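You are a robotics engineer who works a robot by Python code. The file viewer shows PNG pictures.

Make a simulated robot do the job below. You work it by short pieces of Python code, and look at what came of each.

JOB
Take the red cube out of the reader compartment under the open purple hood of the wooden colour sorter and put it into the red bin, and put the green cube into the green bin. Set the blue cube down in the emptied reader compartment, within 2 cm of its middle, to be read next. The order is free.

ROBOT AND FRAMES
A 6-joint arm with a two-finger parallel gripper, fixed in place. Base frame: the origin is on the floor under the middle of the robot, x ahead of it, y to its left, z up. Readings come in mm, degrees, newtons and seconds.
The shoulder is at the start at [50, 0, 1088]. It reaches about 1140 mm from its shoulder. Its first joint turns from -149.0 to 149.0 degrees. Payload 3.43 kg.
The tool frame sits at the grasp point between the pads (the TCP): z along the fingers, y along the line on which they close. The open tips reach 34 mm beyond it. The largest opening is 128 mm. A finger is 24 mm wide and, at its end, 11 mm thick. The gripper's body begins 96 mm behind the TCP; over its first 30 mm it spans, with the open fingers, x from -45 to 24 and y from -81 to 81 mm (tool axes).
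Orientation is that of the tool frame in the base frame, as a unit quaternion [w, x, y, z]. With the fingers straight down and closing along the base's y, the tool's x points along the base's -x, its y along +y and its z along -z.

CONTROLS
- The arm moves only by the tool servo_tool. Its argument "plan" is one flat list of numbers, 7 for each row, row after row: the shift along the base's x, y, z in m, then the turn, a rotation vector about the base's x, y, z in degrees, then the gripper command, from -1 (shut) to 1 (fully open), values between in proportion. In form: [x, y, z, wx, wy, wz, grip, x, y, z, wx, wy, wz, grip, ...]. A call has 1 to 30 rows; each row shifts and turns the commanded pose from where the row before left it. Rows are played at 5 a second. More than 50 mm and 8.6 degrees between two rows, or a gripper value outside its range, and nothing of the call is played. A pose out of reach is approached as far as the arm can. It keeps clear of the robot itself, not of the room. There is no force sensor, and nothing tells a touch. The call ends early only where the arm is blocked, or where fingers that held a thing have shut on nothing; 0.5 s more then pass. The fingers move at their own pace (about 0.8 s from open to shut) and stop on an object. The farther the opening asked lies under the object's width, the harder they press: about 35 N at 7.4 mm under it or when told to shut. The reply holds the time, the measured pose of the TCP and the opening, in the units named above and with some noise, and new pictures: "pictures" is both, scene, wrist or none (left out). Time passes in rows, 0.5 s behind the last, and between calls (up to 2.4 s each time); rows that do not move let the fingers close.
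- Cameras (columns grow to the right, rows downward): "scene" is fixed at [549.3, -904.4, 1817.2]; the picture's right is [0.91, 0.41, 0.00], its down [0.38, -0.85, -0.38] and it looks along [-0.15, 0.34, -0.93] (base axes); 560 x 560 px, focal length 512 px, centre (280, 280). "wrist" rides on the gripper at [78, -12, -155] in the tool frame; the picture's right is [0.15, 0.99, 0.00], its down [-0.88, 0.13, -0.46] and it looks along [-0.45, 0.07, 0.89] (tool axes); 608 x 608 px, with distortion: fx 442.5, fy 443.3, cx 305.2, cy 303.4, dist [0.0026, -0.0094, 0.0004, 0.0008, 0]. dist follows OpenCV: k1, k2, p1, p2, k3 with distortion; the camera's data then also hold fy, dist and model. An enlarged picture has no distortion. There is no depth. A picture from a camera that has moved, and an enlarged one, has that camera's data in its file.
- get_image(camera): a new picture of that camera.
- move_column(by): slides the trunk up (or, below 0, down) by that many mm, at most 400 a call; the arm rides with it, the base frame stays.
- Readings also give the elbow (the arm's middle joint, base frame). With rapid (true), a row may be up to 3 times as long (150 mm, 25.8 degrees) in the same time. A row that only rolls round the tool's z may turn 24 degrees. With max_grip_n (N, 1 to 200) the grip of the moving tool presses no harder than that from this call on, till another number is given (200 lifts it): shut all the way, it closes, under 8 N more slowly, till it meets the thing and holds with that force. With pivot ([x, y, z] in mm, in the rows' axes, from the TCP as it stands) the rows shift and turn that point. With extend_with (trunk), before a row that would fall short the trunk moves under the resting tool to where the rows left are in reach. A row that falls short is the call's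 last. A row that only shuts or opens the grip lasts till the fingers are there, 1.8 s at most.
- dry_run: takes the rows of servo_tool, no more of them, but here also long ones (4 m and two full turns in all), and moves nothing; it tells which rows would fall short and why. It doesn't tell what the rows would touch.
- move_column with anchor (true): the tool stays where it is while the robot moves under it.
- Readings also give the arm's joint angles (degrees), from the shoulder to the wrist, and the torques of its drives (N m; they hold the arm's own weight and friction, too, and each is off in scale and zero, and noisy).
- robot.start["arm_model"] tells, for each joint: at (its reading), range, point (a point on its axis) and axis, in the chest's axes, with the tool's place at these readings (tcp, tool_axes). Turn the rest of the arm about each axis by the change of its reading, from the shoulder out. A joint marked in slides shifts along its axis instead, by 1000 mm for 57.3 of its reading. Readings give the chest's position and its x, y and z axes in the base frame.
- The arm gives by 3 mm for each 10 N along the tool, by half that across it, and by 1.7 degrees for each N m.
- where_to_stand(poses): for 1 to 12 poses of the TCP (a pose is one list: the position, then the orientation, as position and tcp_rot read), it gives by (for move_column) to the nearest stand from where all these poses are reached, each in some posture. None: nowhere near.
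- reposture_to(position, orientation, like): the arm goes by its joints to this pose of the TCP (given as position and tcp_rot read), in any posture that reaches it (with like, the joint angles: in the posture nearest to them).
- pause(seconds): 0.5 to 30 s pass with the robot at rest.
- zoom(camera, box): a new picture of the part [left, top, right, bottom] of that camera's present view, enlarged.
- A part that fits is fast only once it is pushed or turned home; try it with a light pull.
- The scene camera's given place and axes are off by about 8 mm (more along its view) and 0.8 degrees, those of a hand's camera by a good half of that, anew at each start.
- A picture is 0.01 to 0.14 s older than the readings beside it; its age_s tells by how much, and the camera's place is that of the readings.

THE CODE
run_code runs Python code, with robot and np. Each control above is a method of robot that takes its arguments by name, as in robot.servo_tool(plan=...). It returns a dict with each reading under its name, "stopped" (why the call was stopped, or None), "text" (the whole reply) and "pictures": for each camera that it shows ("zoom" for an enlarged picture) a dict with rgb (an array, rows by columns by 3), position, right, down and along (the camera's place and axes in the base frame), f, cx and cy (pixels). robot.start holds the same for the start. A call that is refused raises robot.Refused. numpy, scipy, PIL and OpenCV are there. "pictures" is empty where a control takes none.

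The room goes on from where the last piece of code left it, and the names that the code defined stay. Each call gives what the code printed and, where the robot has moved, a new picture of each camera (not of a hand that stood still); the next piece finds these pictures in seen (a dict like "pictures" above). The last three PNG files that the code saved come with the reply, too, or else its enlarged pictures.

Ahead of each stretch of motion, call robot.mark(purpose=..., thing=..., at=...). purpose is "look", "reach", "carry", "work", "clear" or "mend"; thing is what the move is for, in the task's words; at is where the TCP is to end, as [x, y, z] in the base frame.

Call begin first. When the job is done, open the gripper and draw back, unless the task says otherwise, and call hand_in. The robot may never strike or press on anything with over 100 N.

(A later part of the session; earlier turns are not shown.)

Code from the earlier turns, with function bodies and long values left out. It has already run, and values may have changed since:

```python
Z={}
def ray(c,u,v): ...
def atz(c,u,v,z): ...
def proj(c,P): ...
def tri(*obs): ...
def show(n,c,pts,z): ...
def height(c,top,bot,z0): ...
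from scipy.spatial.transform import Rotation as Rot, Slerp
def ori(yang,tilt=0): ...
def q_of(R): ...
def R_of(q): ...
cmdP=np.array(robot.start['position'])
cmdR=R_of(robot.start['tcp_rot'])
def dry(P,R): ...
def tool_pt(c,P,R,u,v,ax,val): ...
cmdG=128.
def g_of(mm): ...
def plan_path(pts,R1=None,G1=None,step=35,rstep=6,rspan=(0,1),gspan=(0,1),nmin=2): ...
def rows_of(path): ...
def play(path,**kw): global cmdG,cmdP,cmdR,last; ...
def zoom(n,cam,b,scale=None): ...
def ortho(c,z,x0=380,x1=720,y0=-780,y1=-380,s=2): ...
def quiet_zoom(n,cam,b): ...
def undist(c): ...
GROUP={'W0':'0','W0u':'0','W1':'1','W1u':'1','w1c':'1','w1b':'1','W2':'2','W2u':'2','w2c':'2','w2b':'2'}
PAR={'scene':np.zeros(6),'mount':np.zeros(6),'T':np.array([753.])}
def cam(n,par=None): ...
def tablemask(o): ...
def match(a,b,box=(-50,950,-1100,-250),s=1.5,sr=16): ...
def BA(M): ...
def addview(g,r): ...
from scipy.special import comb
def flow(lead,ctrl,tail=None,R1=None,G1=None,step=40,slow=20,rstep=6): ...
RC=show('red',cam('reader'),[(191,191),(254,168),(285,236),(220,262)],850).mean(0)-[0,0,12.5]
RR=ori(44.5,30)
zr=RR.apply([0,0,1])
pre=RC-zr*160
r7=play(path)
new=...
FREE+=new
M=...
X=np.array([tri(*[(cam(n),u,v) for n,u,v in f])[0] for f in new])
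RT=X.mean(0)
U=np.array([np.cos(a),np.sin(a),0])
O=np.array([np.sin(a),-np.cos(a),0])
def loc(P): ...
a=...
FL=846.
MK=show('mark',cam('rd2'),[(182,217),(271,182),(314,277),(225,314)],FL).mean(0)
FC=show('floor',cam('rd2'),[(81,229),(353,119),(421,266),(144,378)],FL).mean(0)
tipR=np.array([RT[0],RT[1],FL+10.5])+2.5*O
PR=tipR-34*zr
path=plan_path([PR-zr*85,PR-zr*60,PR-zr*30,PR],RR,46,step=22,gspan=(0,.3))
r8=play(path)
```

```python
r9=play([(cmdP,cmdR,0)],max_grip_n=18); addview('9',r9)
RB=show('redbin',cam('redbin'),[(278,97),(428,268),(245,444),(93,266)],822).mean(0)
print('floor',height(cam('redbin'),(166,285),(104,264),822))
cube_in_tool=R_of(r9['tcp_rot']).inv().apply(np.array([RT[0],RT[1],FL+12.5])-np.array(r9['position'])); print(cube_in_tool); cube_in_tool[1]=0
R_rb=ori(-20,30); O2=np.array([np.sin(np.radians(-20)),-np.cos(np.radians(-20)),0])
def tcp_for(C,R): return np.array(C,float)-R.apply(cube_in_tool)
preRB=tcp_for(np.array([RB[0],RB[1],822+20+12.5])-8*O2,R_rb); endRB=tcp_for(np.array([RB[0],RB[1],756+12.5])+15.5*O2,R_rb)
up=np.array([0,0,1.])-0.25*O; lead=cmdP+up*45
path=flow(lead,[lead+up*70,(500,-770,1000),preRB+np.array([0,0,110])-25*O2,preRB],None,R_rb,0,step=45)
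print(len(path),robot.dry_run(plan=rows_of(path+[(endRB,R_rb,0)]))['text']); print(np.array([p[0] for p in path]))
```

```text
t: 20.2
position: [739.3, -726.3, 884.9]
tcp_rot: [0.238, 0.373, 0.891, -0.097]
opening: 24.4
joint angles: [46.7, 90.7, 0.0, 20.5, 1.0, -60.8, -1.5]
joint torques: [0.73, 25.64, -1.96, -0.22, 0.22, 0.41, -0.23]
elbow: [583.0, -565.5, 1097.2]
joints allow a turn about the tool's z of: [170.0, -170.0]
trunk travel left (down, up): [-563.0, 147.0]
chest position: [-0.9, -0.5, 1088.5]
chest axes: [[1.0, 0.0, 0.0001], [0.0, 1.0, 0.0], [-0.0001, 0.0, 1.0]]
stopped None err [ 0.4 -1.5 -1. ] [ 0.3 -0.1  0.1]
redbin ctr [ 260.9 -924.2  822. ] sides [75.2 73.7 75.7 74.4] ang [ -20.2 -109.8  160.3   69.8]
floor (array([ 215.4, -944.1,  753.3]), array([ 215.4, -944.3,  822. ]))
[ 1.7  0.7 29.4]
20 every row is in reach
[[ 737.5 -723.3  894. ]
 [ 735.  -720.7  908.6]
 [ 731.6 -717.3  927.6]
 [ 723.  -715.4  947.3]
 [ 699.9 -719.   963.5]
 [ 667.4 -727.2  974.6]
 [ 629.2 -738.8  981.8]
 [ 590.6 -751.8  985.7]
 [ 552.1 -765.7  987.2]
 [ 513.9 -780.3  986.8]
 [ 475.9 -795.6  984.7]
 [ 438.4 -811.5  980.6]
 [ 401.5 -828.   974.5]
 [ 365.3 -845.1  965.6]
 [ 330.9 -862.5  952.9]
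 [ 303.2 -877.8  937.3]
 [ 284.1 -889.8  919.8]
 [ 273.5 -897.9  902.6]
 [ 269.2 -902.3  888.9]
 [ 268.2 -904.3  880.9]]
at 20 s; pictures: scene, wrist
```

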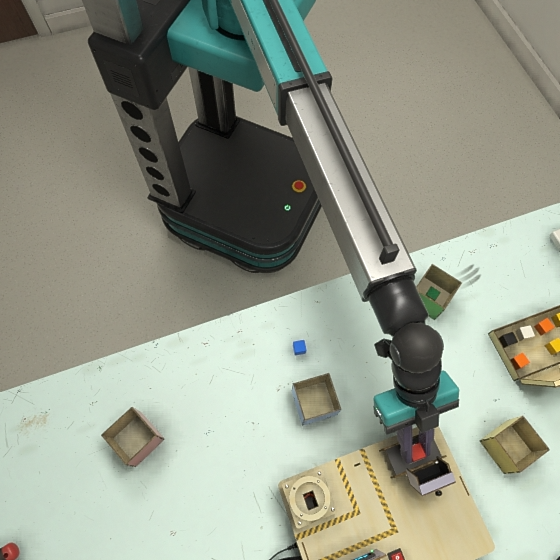

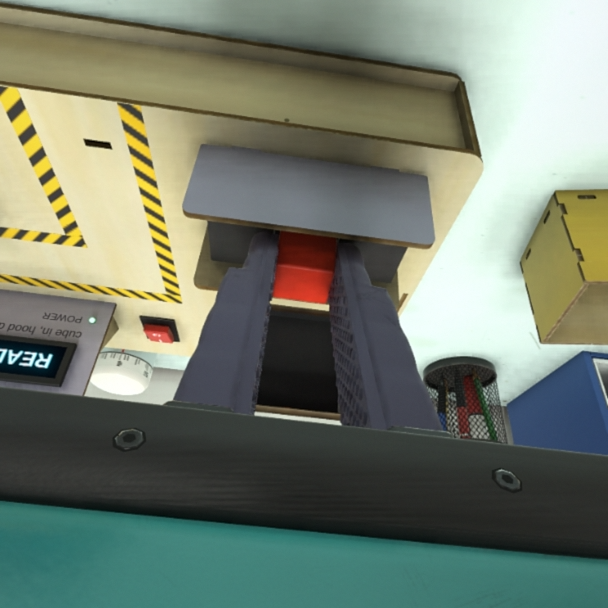

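```python
robot.mark(purpose='carry',thing='red cube',at=[float(x) for x in endRB])
r10=play(path); addview('10',r10)
zoom('w10','wrist',[170,100,450,380]);GROUP['w10']='10'
zoom('rb2','scene',[85,390,180,485])
```

```text
t: 24.7
position: [268.3, -907.7, 881.7]
tcp_rot: [0.147, 0.792, 0.553, -0.212]
opening: 24.4
joint angles: [71.8, 90.5, 0.0, 18.0, -19.5, -67.5, 42.1]
joint torques: [1.15, 25.21, -2.19, 0.15, -0.21, 0.18, -0.23]
elbow: [277.8, -699.0, 1092.0]
joints allow a turn about the tool's z of: [130.0, -210.0]
trunk travel left (down, up): [-563.0, 147.0]
chest position: [-0.9, -0.6, 1088.5]
chest axes: [[1.0, 0.0, 0.0001], [0.0, 1.0, 0.0001], [-0.0001, -0.0001, 1.0]]
stopped None err [ 0.1 -3.4  0.8] [ 0.1  0.1 -0.2]
w10 {'position': array([ 305.9, -768.3,  978.1]), 'right': array([ 1. , -0.2, -0.1]), 'down': array([-0.1, -0.5,  0.8]), 'along': array([-0.2, -0.8, -0.5]), 'f': 960.5, 'cx': 293.9, 'cy': 441.6, 'age_s': 0.056, 'P': array([ 268.3, -907.7,  881.7])} (608, 608, 3) False
rb2 {'position': array([ 549.3, -904.4, 1817.2]), 'right': array([0.9, 0.4, 0. ]), 'down': array([ 0.4, -0.8, -0.4]), 'along': array([-0.2,  0.3, -0.9]), 'f': 3016.9, 'cx': 1149.5, 'cy': -648.4, 'age_s': 0.109, 'P': array([ 268.3, -907.7,  881.7])} (560, 560, 3) False
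at 25 s; pictures: scene, wrist, w10.png, rb2.png
```

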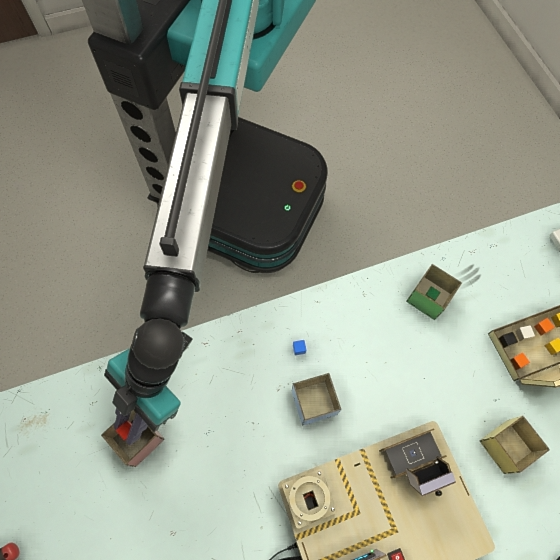

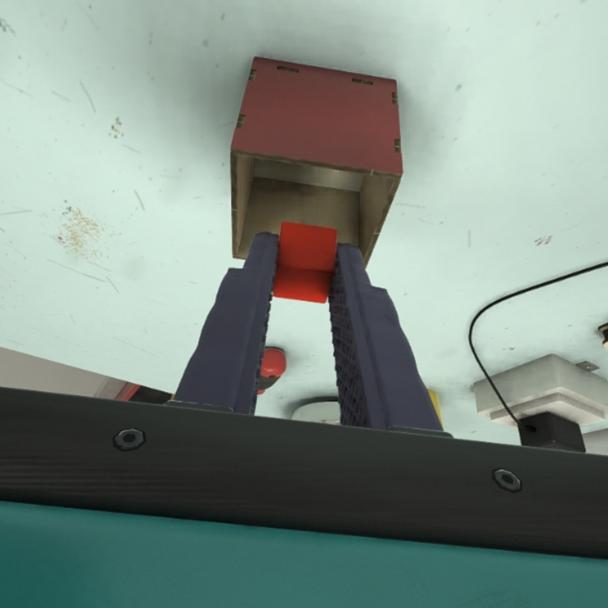

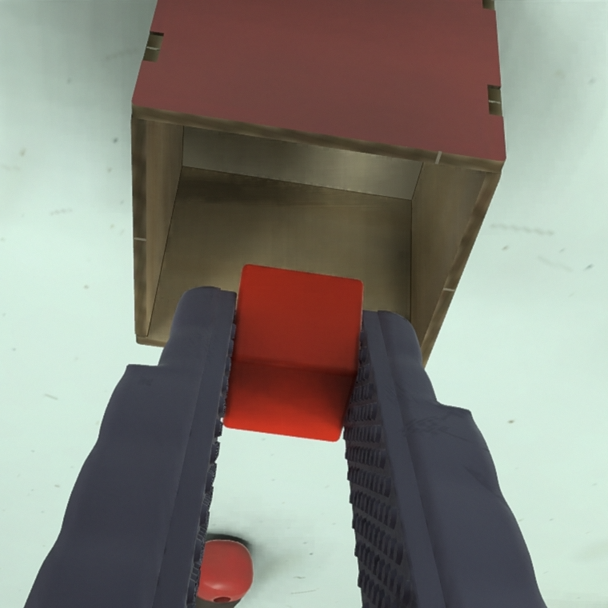

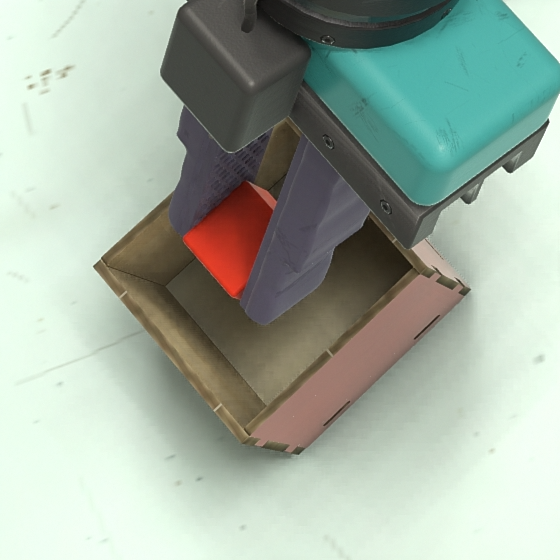

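```python
print(Z['W10']['position'],Z['w10']['position'])
new=[[('redbin',278,97),('w10',131,107)],[('redbin',428,268),('w10',506,161)],[('redbin',93,266),('w10',136,344)],[('redbin',166,285),('w10',182,166)]]
FREE+=new
for a,b in [('W10u','sl'),('W10u','left'),('W10u','redbin')]:
    m=match(a,b,box=(-50,500,-1200,-700),sr=8); print(a,b,len(m)); M+=m
BA(M);T=PAR['T'][0]
X=np.array([tri(*[(cam(n),u,v) for n,u,v in f])[0] for f in new]);print(X)
c=cam('w10'); U2=R_rb.apply([0,1,0]); Pn=c['P']+PAR['v10'][:3]
def l2(P): return np.array([(P-Pn)@U2,(P-Pn)@O2,P[2]])
for uv in [(146,120),(488,172),(147,335),(418,345)]: print(uv,l2(atz(c,*uv,822)))
RB=show('redbin',cam('redbin'),[(278,97),(428,268),(245,444),(93,266)],822).mean(0); print(l2(RB))
print('floor',height(c,(182,166),(147,335),822),height(cam('redbin'),(166,285),(104,264),822))
for uv in [(244,264),(363,279),(223,427),(340,442)]: print(l2(c['P']+c['R'].apply(tool_pt(c,c['P'],c['R'],*uv,1,-12.3 if uv[0]<300 else 12.3))))
```

```text
[ 305.9 -768.3  978.1] [ 305.9 -768.3  978.1]
W10u sl 38
W10u left 49
W10u redbin 4
rms [np.float64(0.5), np.float64(0.37), np.float64(0.51), np.float64(0.74)]
scene [-7.03  1.09  5.14  0.75 -0.73  0.63] [1.73 1.53 1.14 0.08 0.09 0.05]
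mount [-3.03  1.51  0.68 -0.04  0.06  0.01] [0.36 0.34 0.63 0.07 0.08 0.07]
T [750.5] [0.82]
tip [11.72  1.24 33.5 ] [0.17 0.2  0.47]
v0 [-0.69 -0.17  0.3   0.07  0.06  0.04] [0.42 0.41 0.42 0.09 0.1  0.08]
v2 [ 0.53 -0.2  -1.08 -0.11 -0.01 -0.03] [0.24 0.25 0.25 0.09 0.09 0.06]
v1 [ 0.66 -1.    0.02 -0.14 -0.09  0.02] [0.26 0.27 0.25 0.08 0.08 0.06]
v4 [-0.68  0.16  0.43  0.11  0.12 -0.01] [0.38 0.36 0.31 0.1  0.11 0.07]
v3 [-0.25 -0.37 -0.26  0.01 -0.02  0.03] [0.24 0.25 0.27 0.11 0.1  0.07]
v7 [ 0.39  0.26  0.06  0.02 -0.02  0.04] [0.4  0.43 0.47 0.11 0.1  0.12]
v9 [-0.  0.  0. -0.  0.  0.] [0.5  0.5  0.5  0.15 0.15 0.15]
v10 [ 0.07  1.33  0.52  0.1   0.01 -0.08] [0.37 0.39 0.33 0.08 0.07 0.07]
v8 [0. 0. 0. 0. 0. 0.] [0.5  0.5  0.5  0.15 0.15 0.15]
[[ 238.6 -877.4  825.7]
 [ 308.7 -903.4  824.2]
 [ 213.1 -947.1  825.1]
 [ 217.  -945.   760.1]]
(146, 120) [-35.9 -11.3 822. ]
(488, 172) [ 34.5 -11.2 822. ]
(147, 335) [-35.9  56.9 822. ]
(418, 345) [ 33.4  46.1 822. ]
redbin ctr [ 260.5 -925.2  822. ] sides [75.3 73.9 75.8 74.5] ang [ -20.1 -109.8  160.3   69.9]
[ -1.   20.4 822. ]
floor (array([ 215.4, -947.7,  756.7]), array([ 215.2, -947.6,  822. ])) (array([ 215. , -945.3,  752.9]), array([ 215. , -945.3,  822. ]))
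[-11.7 -65.2 908.2]
[ 12.6   8.3 838. ]
[-11.7 -52.7 920.9]
[ 12.6  30.2 865.3]
at 25 s; pictures: none, as the robot has not moved
```

```python
RBc=show('redbin',cam('redbin'),[(278,97),(428,268),(245,444),(93,266)],824.5).mean(0)
endRB=tcp_for(np.array([RBc[0],RBc[1]-0.7,757+12.5])+15.5*O2,R_rb); print(endRB)
tgt=endRB-np.array([0,-2.2,0])
robot.mark(purpose='carry',thing='red cube',at=[float(x) for x in endRB])
r11=play(plan_path([tgt],step=20)); addview('11',r11)
d=np.array(r11['position'])-endRB; print('off',d@U2,d@O2,d[2])
zoom('rb3','scene',[85,390,180,485])
```

```text
redbin ctr [ 261.2 -925.1  824.5] sides [75.1 73.7 75.6 74.3] ang [ -20.1 -109.8  160.3   69.9]
[ 260.4 -928.   795.9]
t: 26.1
position: [260.6, -926.1, 797.0]
tcp_rot: [0.149, 0.791, 0.554, -0.212]
opening: 24.4
joint angles: [72.7, 84.8, 0.0, 19.1, -20.2, -61.8, 43.3]
joint torques: [0.65, 23.09, -2.14, -2.8, -0.11, 0.08, -0.23]
elbow: [271.0, -715.6, 1019.8]
joints allow a turn about the tool's z of: [130.0, -210.0]
trunk travel left (down, up): [-563.0, 147.0]
chest position: [-1.0, -0.4, 1088.6]
chest axes: [[1.0, 0.0, 0.0002], [0.0, 1.0, -0.0001], [-0.0002, 0.0001, 1.0]]
stopped None err [ 0.2 -0.3  1.1] [-0.1 -0.   0. ]
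off -0.4750951320428571 -1.7989022849980683 1.1430791603963826
rb3 {'position': array([ 549.3, -904.4, 1817.2]), 'right': array([0.9, 0.4, 0. ]), 'down': array([ 0.4, -0.8, -0.4]), 'along': array([-0.2,  0.3, -0.9]), 'f': 3016.9, 'cx': 1149.5, 'cy': -648.4, 'age_s': 0.091, 'P': array([ 260.6, -926.1,  797. ])} (560, 560, 3) False
at 26 s; pictures: scene, wrist, rb3.png
```

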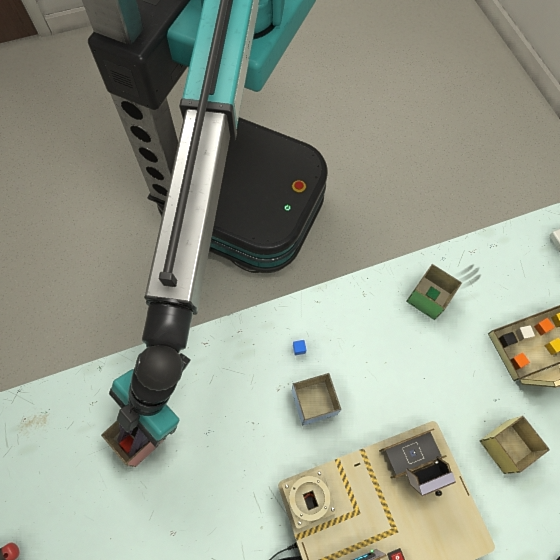

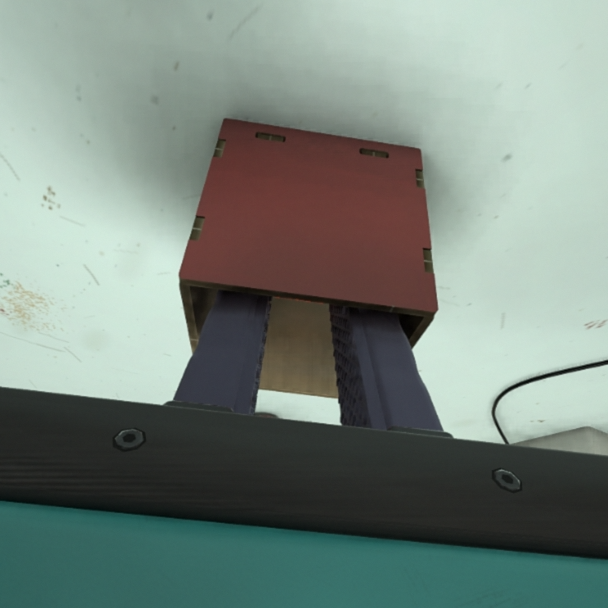

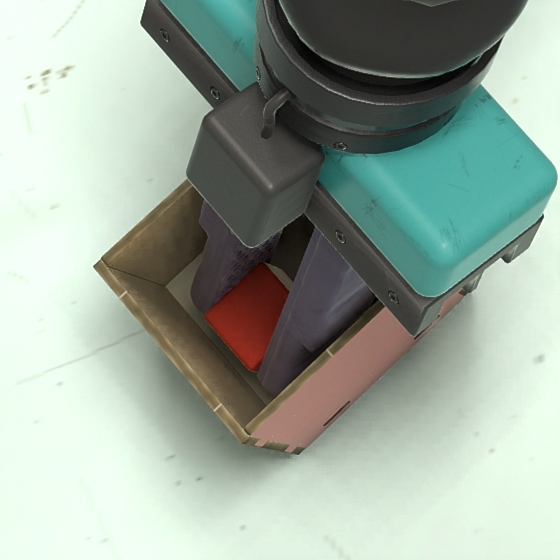

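```python
BC=np.array([tri(*[(cam(n),u,v) for n,u,v in f])[0] for f in FREE[:4]]); print(BC,BC.mean(0)); BC=BC.mean(0)
R_b=ori(34.8,30); zb=R_b.apply([0,0,1]); O3=np.array([zb[0],zb[1],0])*2
PB=np.array([BC[0],BC[1],750.3+10.3])+3.0*O3-34*zb
up=np.array([0,0,1.])-0.25*O2; lead=cmdP+up*78
robot.mark(purpose='clear',thing='red cube',at=[float(x) for x in lead])
r12=play([(cmdP,cmdR,30)])
assert r12['opening']>28
pre=PB-zb*55
path=flow(lead,[lead+up*70,(370,-700,960),pre-zb*80,pre],None,R_b,48,step=45)
t=robot.dry_run(plan=rows_of(path))['text']; print(len(path),t); assert 'every row' in t
robot.mark(purpose='reach',thing='blue cube',at=[float(x) for x in PB])
r13=play(path); addview('13',r13)
zoom('w13','wrist',[200,130,410,340]);GROUP['w13']='13'
zoom('rb4','scene',[85,390,180,485])
zoom('rd4','scene',[372,412,465,505])
```

```text
[[ 459.7 -617.4  773.8]
 [ 480.2 -603.3  772.8]
 [ 493.8 -623.4  774.9]
 [ 473.4 -637.7  773.5]] [ 476.8 -620.4  773.8]
t: 27.0
position: [260.7, -926.2, 795.0]
tcp_rot: [0.148, 0.791, 0.554, -0.213]
opening: 30.4
joint angles: [72.7, 84.7, 0.0, 19.1, -20.3, -61.6, 43.4]
joint torques: [1.54, 25.23, -2.58, -2.08, -0.04, 0.22, -0.32]
elbow: [271.7, -716.2, 1020.1]
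joints allow a turn about the tool's z of: [130.0, -210.0]
trunk travel left (down, up): [-563.0, 147.0]
chest position: [-1.0, -0.5, 1088.5]
chest axes: [[1.0, 0.0, 0.0002], [0.0, 1.0, 0.0], [-0.0002, 0.0, 1.0]]
stopped None err [ 0.3 -0.4 -0.9] [-0.   0.1 -0. ]
19 every row is in reach
t: 31.2
position: [454.6, -588.2, 838.0]
tcp_rot: [0.23, 0.448, 0.856, -0.117]
opening: 46.4
joint angles: [55.7, 86.5, 0.0, 4.1, 0.7, -56.6, -0.8]
joint torques: [1.5, 17.58, -2.25, -1.73, 0.33, 0.52, -0.34]
elbow: [325.6, -402.8, 1058.1]
joints allow a turn about the tool's z of: [170.0, -170.0]
trunk travel left (down, up): [-563.0, 147.0]
chest position: [-1.0, -0.6, 1088.5]
chest axes: [[1.0, 0.0, 0.0001], [0.0, 1.0, 0.0001], [-0.0001, -0.0001, 1.0]]
stopped None err [ 1.5 -1.8  0.3] [ 0.3 -0.2  0. ]
w13 {'position': array([ 361.8, -475.6,  935.7]), 'right': array([ 0.7,  0.7, -0.1]), 'down': array([ 0.4, -0.4,  0.8]), 'along': array([ 0.5, -0.6, -0.5]), 'f': 1280.8, 'cx': 304.9, 'cy': 501.7, 'age_s': 0.034, 'P': array([ 454.6, -588.2,  838. ])} (608, 608, 3) False
rb4 {'position': array([ 549.3, -904.4, 1817.2]), 'right': array([0.9, 0.4, 0. ]), 'down': array([ 0.4, -0.8, -0.4]), 'along': array([-0.2,  0.3, -0.9]), 'f': 3016.9, 'cx': 1149.5, 'cy': -648.4, 'age_s': 0.12, 'P': array([ 454.6, -588.2,  838. ])} (560, 560, 3) False
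rd4 {'position': array([ 549.3, -904.4, 1817.2]), 'right': array([0.9, 0.4, 0. ]), 'down': array([ 0.4, -0.8, -0.4]), 'along': array([-0.2,  0.3, -0.9]), 'f': 3081.8, 'cx': -554.0, 'cy': -794.8, 'age_s': 0.12, 'P': array([ 454.6, -588.2,  838. ])} (560, 560, 3) False
at 31 s; pictures: scene, wrist, w13.png, rb4.png, rd4.png
```

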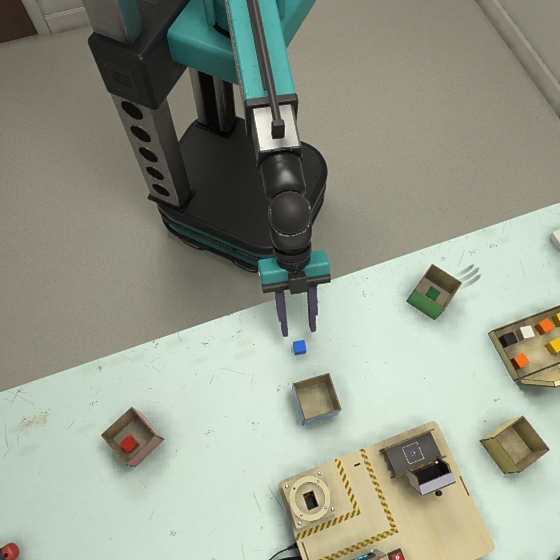

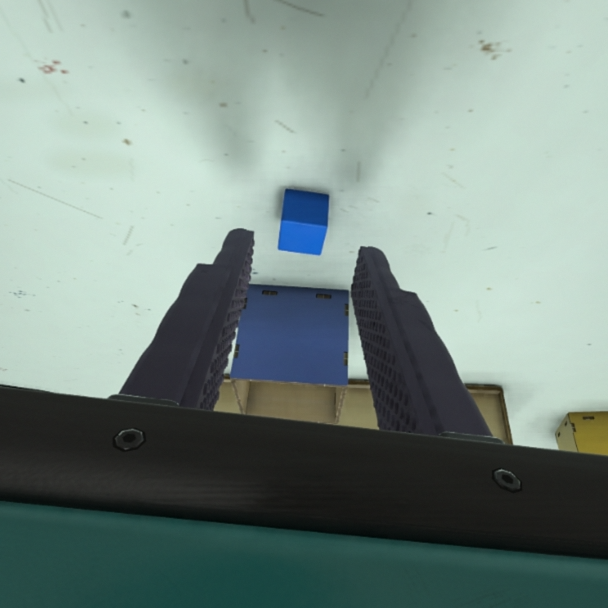

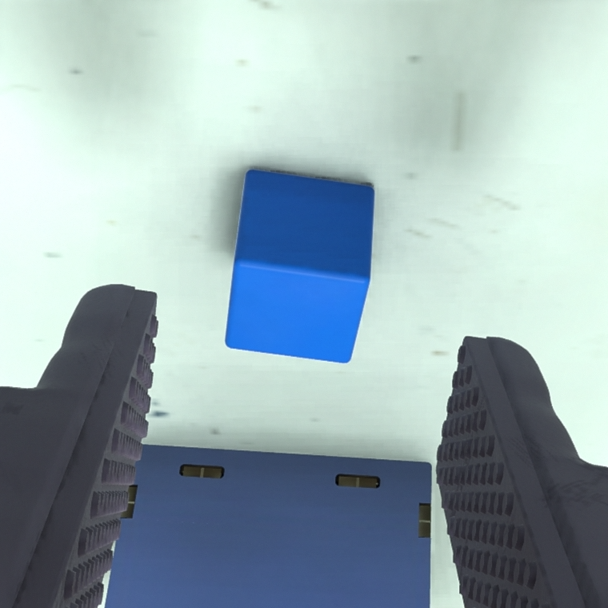

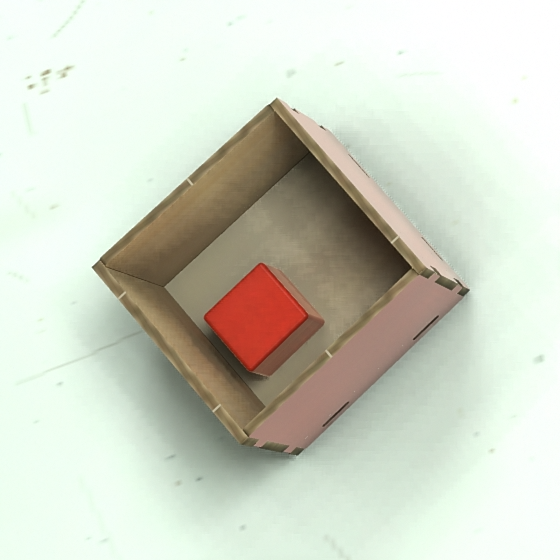

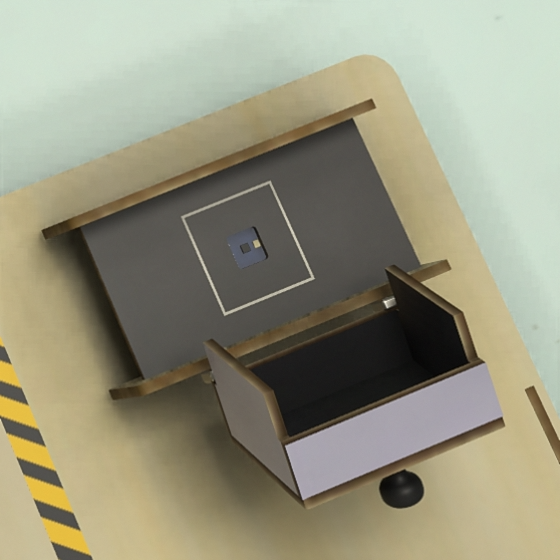

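```python
B2=show('blue',cam('w13'),[(233,263),(370,279),(351,364),(224,348)],774.3).mean(0)
assert np.linalg.norm((B2-BC)[:2])<3
r14=play(plan_path([PB],step=18)+[(PB,R_b,48),(PB,R_b,0)],max_grip_n=18); addview('14',r14)
zoom('w14','wrist',[170,100,450,380]);GROUP['w14']='14'
```

```text
blue ctr [ 478.9 -621.6  774.3] sides [25.1 24.6 25.3 24.1] ang [  36.8  -54.  -144.3  125.4]
t: 33.7
position: [468.7, -610.6, 790.9]
tcp_rot: [0.228, 0.447, 0.857, -0.12]
opening: 24.4
joint angles: [55.6, 82.3, 0.0, 6.0, 0.4, -52.5, -0.7]
joint torques: [1.17, 18.13, -1.93, -3.65, 0.27, 0.48, -0.32]
elbow: [343.3, -426.2, 1017.2]
joints allow a turn about the tool's z of: [170.0, -170.0]
trunk travel left (down, up): [-563.0, 147.0]
chest position: [-1.0, -0.5, 1088.5]
chest axes: [[1.0, 0.0, 0.0002], [0.0, 1.0, 0.0], [-0.0002, 0.0, 1.0]]
stopped None err [-0.1 -1.7  0.9] [0.1 0.2 0.1]
w14 {'position': array([ 376.5, -499.5,  888.7]), 'right': array([ 0.7,  0.7, -0.1]), 'down': array([ 0.4, -0.4,  0.8]), 'along': array([ 0.5, -0.6, -0.5]), 'f': 960.5, 'cx': 293.9, 'cy': 441.6, 'age_s': 0.032, 'P': array([ 468.7, -610.6,  790.9])} (608, 608, 3) False
at 34 s; pictures: scene, wrist, w14.png
```

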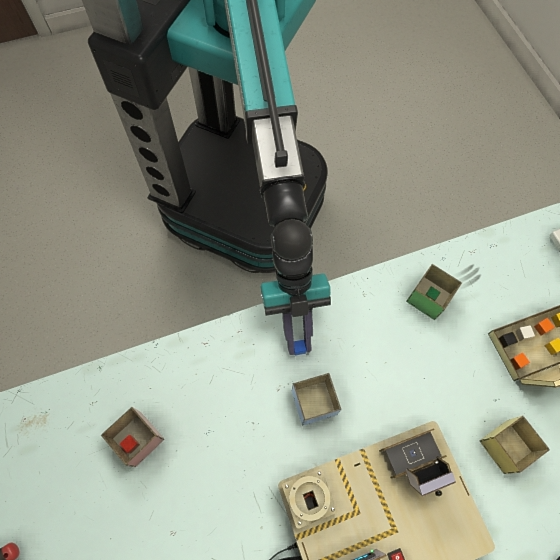

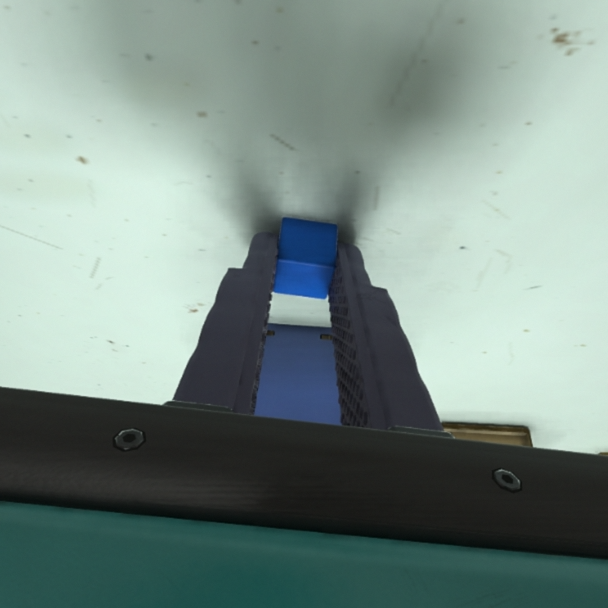

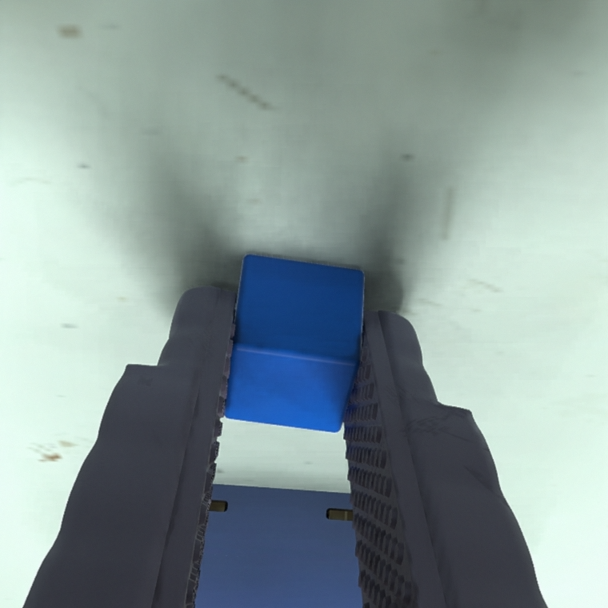

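```python
PP=PR+np.array([0,0,1.3])+0.7*U
up=np.array([0,0,1.])-0.25*O; pre=PP+up*45; lead=cmdP+np.array([0,0,25.])
path=flow(lead,[lead+np.array([0,0,130]),(600,-660,985),pre+up*65,pre],PP,RR,0,step=42,slow=14)
t=robot.dry_run(plan=rows_of(path))['text']; print(len(path),t); assert 'every row' in t
robot.mark(purpose='carry',thing='blue cube',at=[float(x) for x in PP])
r15=play(path); addview('15',r15)
zoom('w15','wrist',[190,150,430,390]);GROUP['w15']='15'
zoom('rd5','scene',[372,402,465,495])
```

```text
18 every row is in reach
t: 37.8
position: [739.3, -725.8, 888.5]
tcp_rot: [0.24, 0.376, 0.89, -0.099]
opening: 24.1
joint angles: [46.6, 90.8, 0.0, 20.5, 0.8, -60.8, -1.1]
joint torques: [1.01, 25.23, -2.21, -0.13, 0.19, 0.36, -0.26]
elbow: [584.0, -566.4, 1100.4]
joints allow a turn about the tool's z of: [170.0, -170.0]
trunk travel left (down, up): [-563.0, 147.0]
chest position: [-0.9, -0.5, 1088.5]
chest axes: [[1.0, 0.0, 0.0001], [0.0, 1.0, 0.0], [-0.0001, 0.0, 1.0]]
stopped None err [-0.1 -1.5  1.3] [ 0.1 -0.2 -0.2]
w15 {'position': array([ 628.8, -629.7,  985.4]), 'right': array([ 0.6,  0.8, -0.1]), 'down': array([ 0.5, -0.3,  0.8]), 'along': array([ 0.6, -0.5, -0.5]), 'f': 1120.7, 'cx': 292.0, 'cy': 388.5, 'age_s': 0.045, 'P': array([ 739.3, -725.8,  888.5])} (608, 608, 3) False
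rd5 {'position': array([ 549.3, -904.4, 1817.2]), 'right': array([0.9, 0.4, 0. ]), 'down': array([ 0.4, -0.8, -0.4]), 'along': array([-0.2,  0.3, -0.9]), 'f': 3081.8, 'cx': -554.0, 'cy': -734.6, 'age_s': 0.065, 'P': array([ 739.3, -725.8,  888.5])} (560, 560, 3) False
at 38 s; pictures: scene, wrist, w15.png, rd5.png
```

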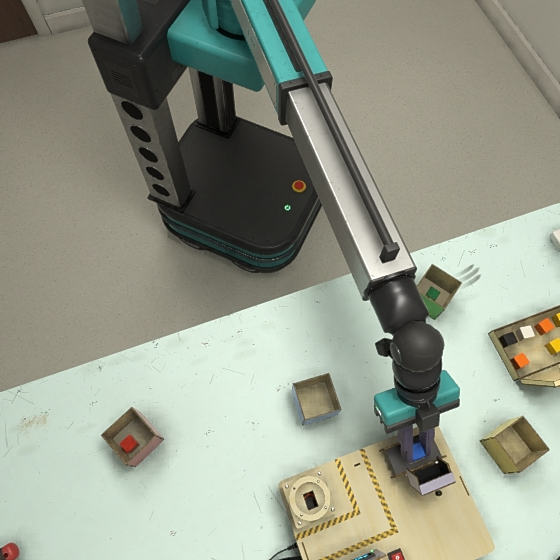

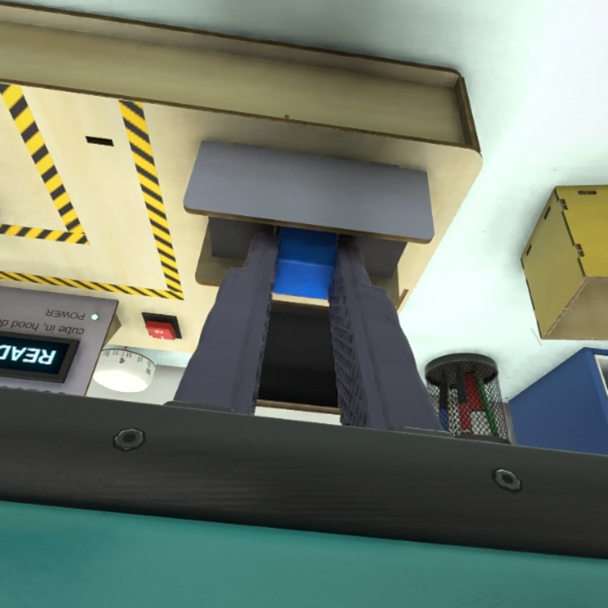

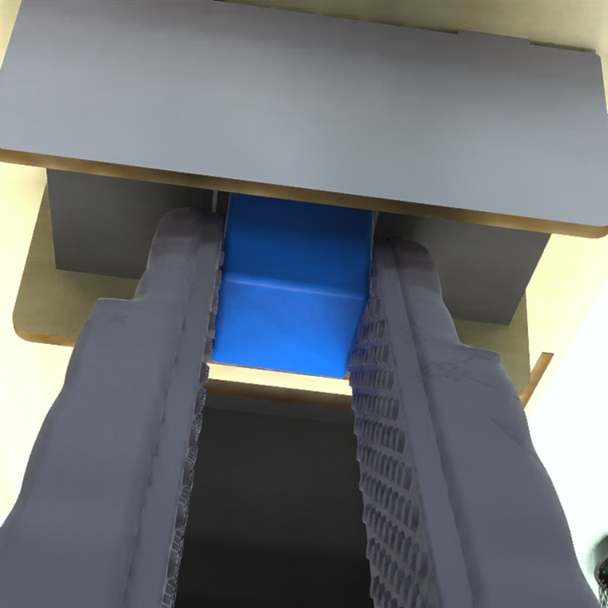

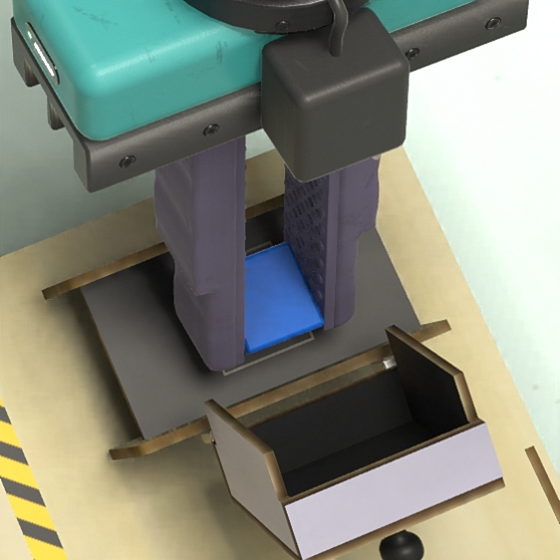

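```python
end=cmdP-zr*150
robot.mark(purpose='clear',thing='blue cube',at=[float(x) for x in end])
back=plan_path([end],step=30)
r16=play([(cmdP,cmdR,44),(cmdP,cmdR,44)]+[(p,r,44) for p,r,g in back]); addview('16',r16)
zoom('rd6','scene',[372,412,465,505])
zoom('w16','wrist',[170,60,450,340]);GROUP['w16']='16'
zoom('fin','scene',[80,240,400,560])
```

```text
t: 40.8
position: [686.2, -671.1, 1017.7]
tcp_rot: [0.241, 0.372, 0.891, -0.097]
opening: 44.5
joint angles: [46.8, 100.1, 0.0, 16.9, 1.1, -70.0, -1.7]
joint torques: [1.32, 23.53, -1.38, 5.01, 0.27, 0.35, -0.28]
elbow: [530.5, -513.7, 1213.4]
joints allow a turn about the tool's z of: [170.0, -170.0]
trunk travel left (down, up): [-563.0, 147.0]
chest position: [-1.0, -0.5, 1088.5]
chest axes: [[1.0, 0.0, 0.0002], [0.0, 1.0, 0.0], [-0.0002, 0.0, 1.0]]
stopped None err [-0.7 -0.3  0.6] [ 0.2 -0.3  0.3]
rd6 {'position': array([ 549.3, -904.4, 1817.2]), 'right': array([0.9, 0.4, 0. ]), 'down': array([ 0.4, -0.8, -0.4]), 'along': array([-0.2,  0.3, -0.9]), 'f': 3081.8, 'cx': -554.0, 'cy': -794.8, 'age_s': 0.112, 'P': array([ 686.2, -671.1, 1017.7])} (560, 560, 3) False
w16 {'position': array([ 575.4, -577.9, 1114.8]), 'right': array([ 0.6,  0.8, -0.1]), 'down': array([ 0.5, -0.3,  0.8]), 'along': array([ 0.6, -0.5, -0.5]), 'f': 959.9, 'cx': 293.9, 'cy': 528.3, 'age_s': 0.026, 'P': array([ 686.2, -671.1, 1017.7])} (608, 608, 3) False
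fin {'position': array([ 549.3, -904.4, 1817.2]), 'right': array([0.9, 0.4, 0. ]), 'down': array([ 0.4, -0.8, -0.4]), 'along': array([-0.2,  0.3, -0.9]), 'f': 895.6, 'cx': 350.0, 'cy': 70.0, 'age_s': 0.112, 'P': array([ 686.2, -671.1, 1017.7])} (560, 560, 3) False
at 41 s; pictures: scene, wrist, rd6.png, w16.png, fin.png
```

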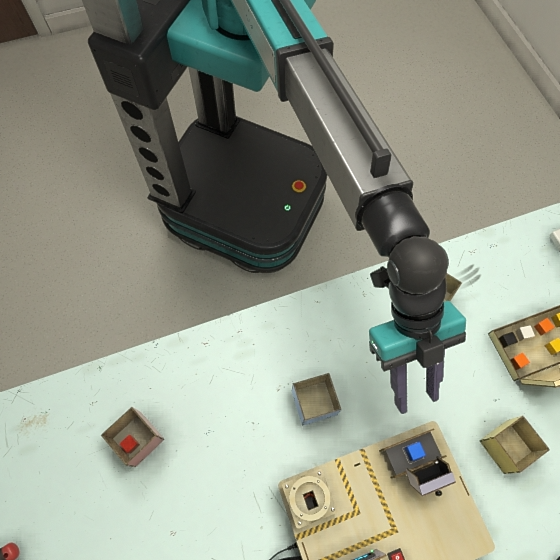

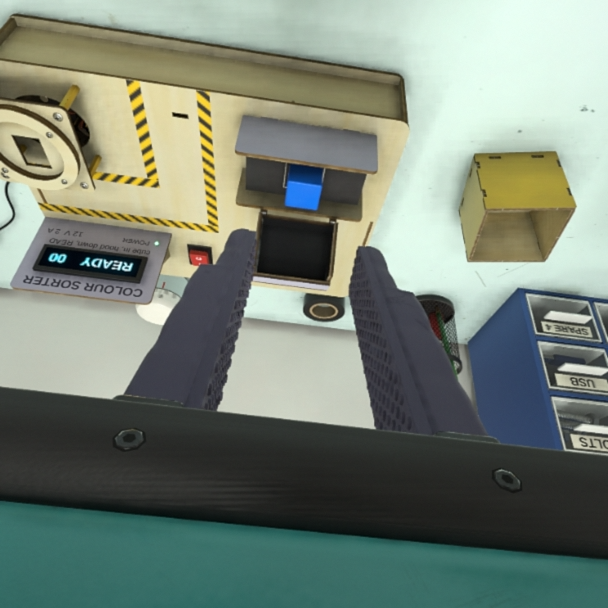

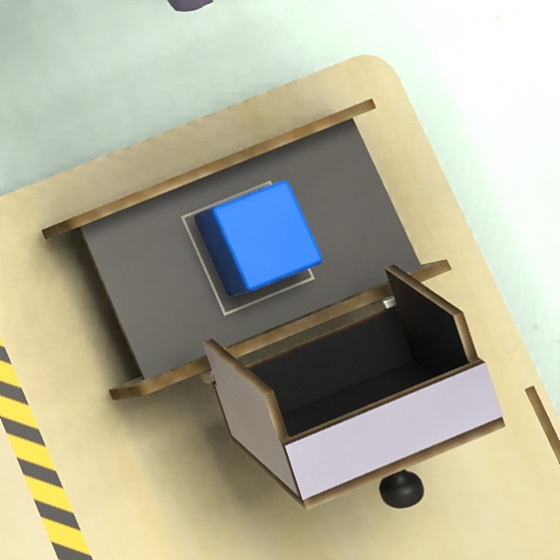

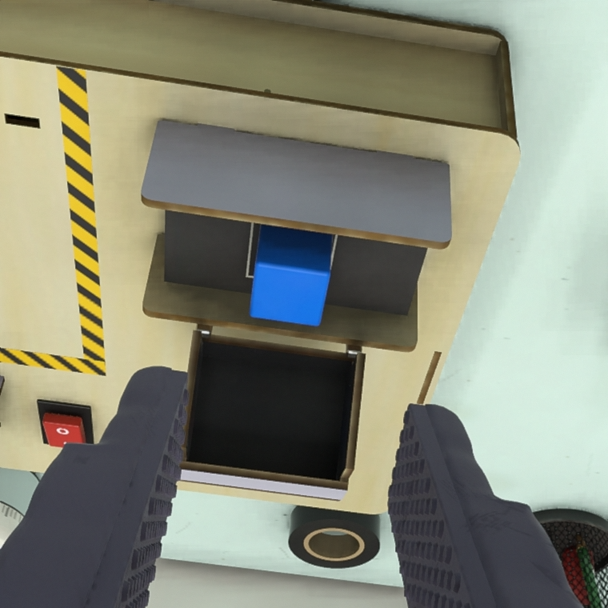

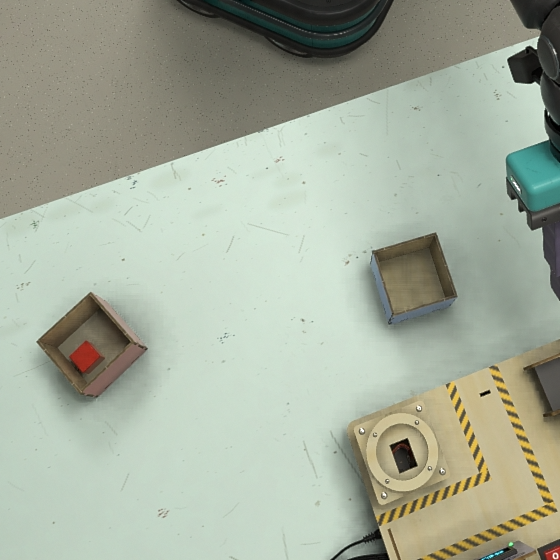

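```python
c=cam('rd6')
b=show('blue',c,[(212,207),(287,180),(324,262),(246,291)],870.5).mean(0)
f=show('floor',c,[(81,229),(353,119),(421,266),(144,378)],846).mean(0)
print('offset mm',np.linalg.norm((b-f)[:2]))
print('red bin corner shift mm',np.linalg.norm(atz(cam('rb4'),276,98,824.5)-atz(cam('redbin'),278,97,824.5)))
```

```text
blue ctr [ 748.5 -733.6  870.5] sides [24.3 24.6 25.2 24.7] ang [  43.2  -45.  -136.5  133.1]
floor ctr [ 750.3 -734.7  846. ] sides [92.1 45.5 92.2 44.9] ang [  45.3  -44.9 -135.1  134.9]
offset mm 2.1393804573366673
red bin corner shift mm 0.6869709219919867
at 41 s; pictures: none, as the robot has not moved
```

Request:
hand_in()

```text
Handed in.
```

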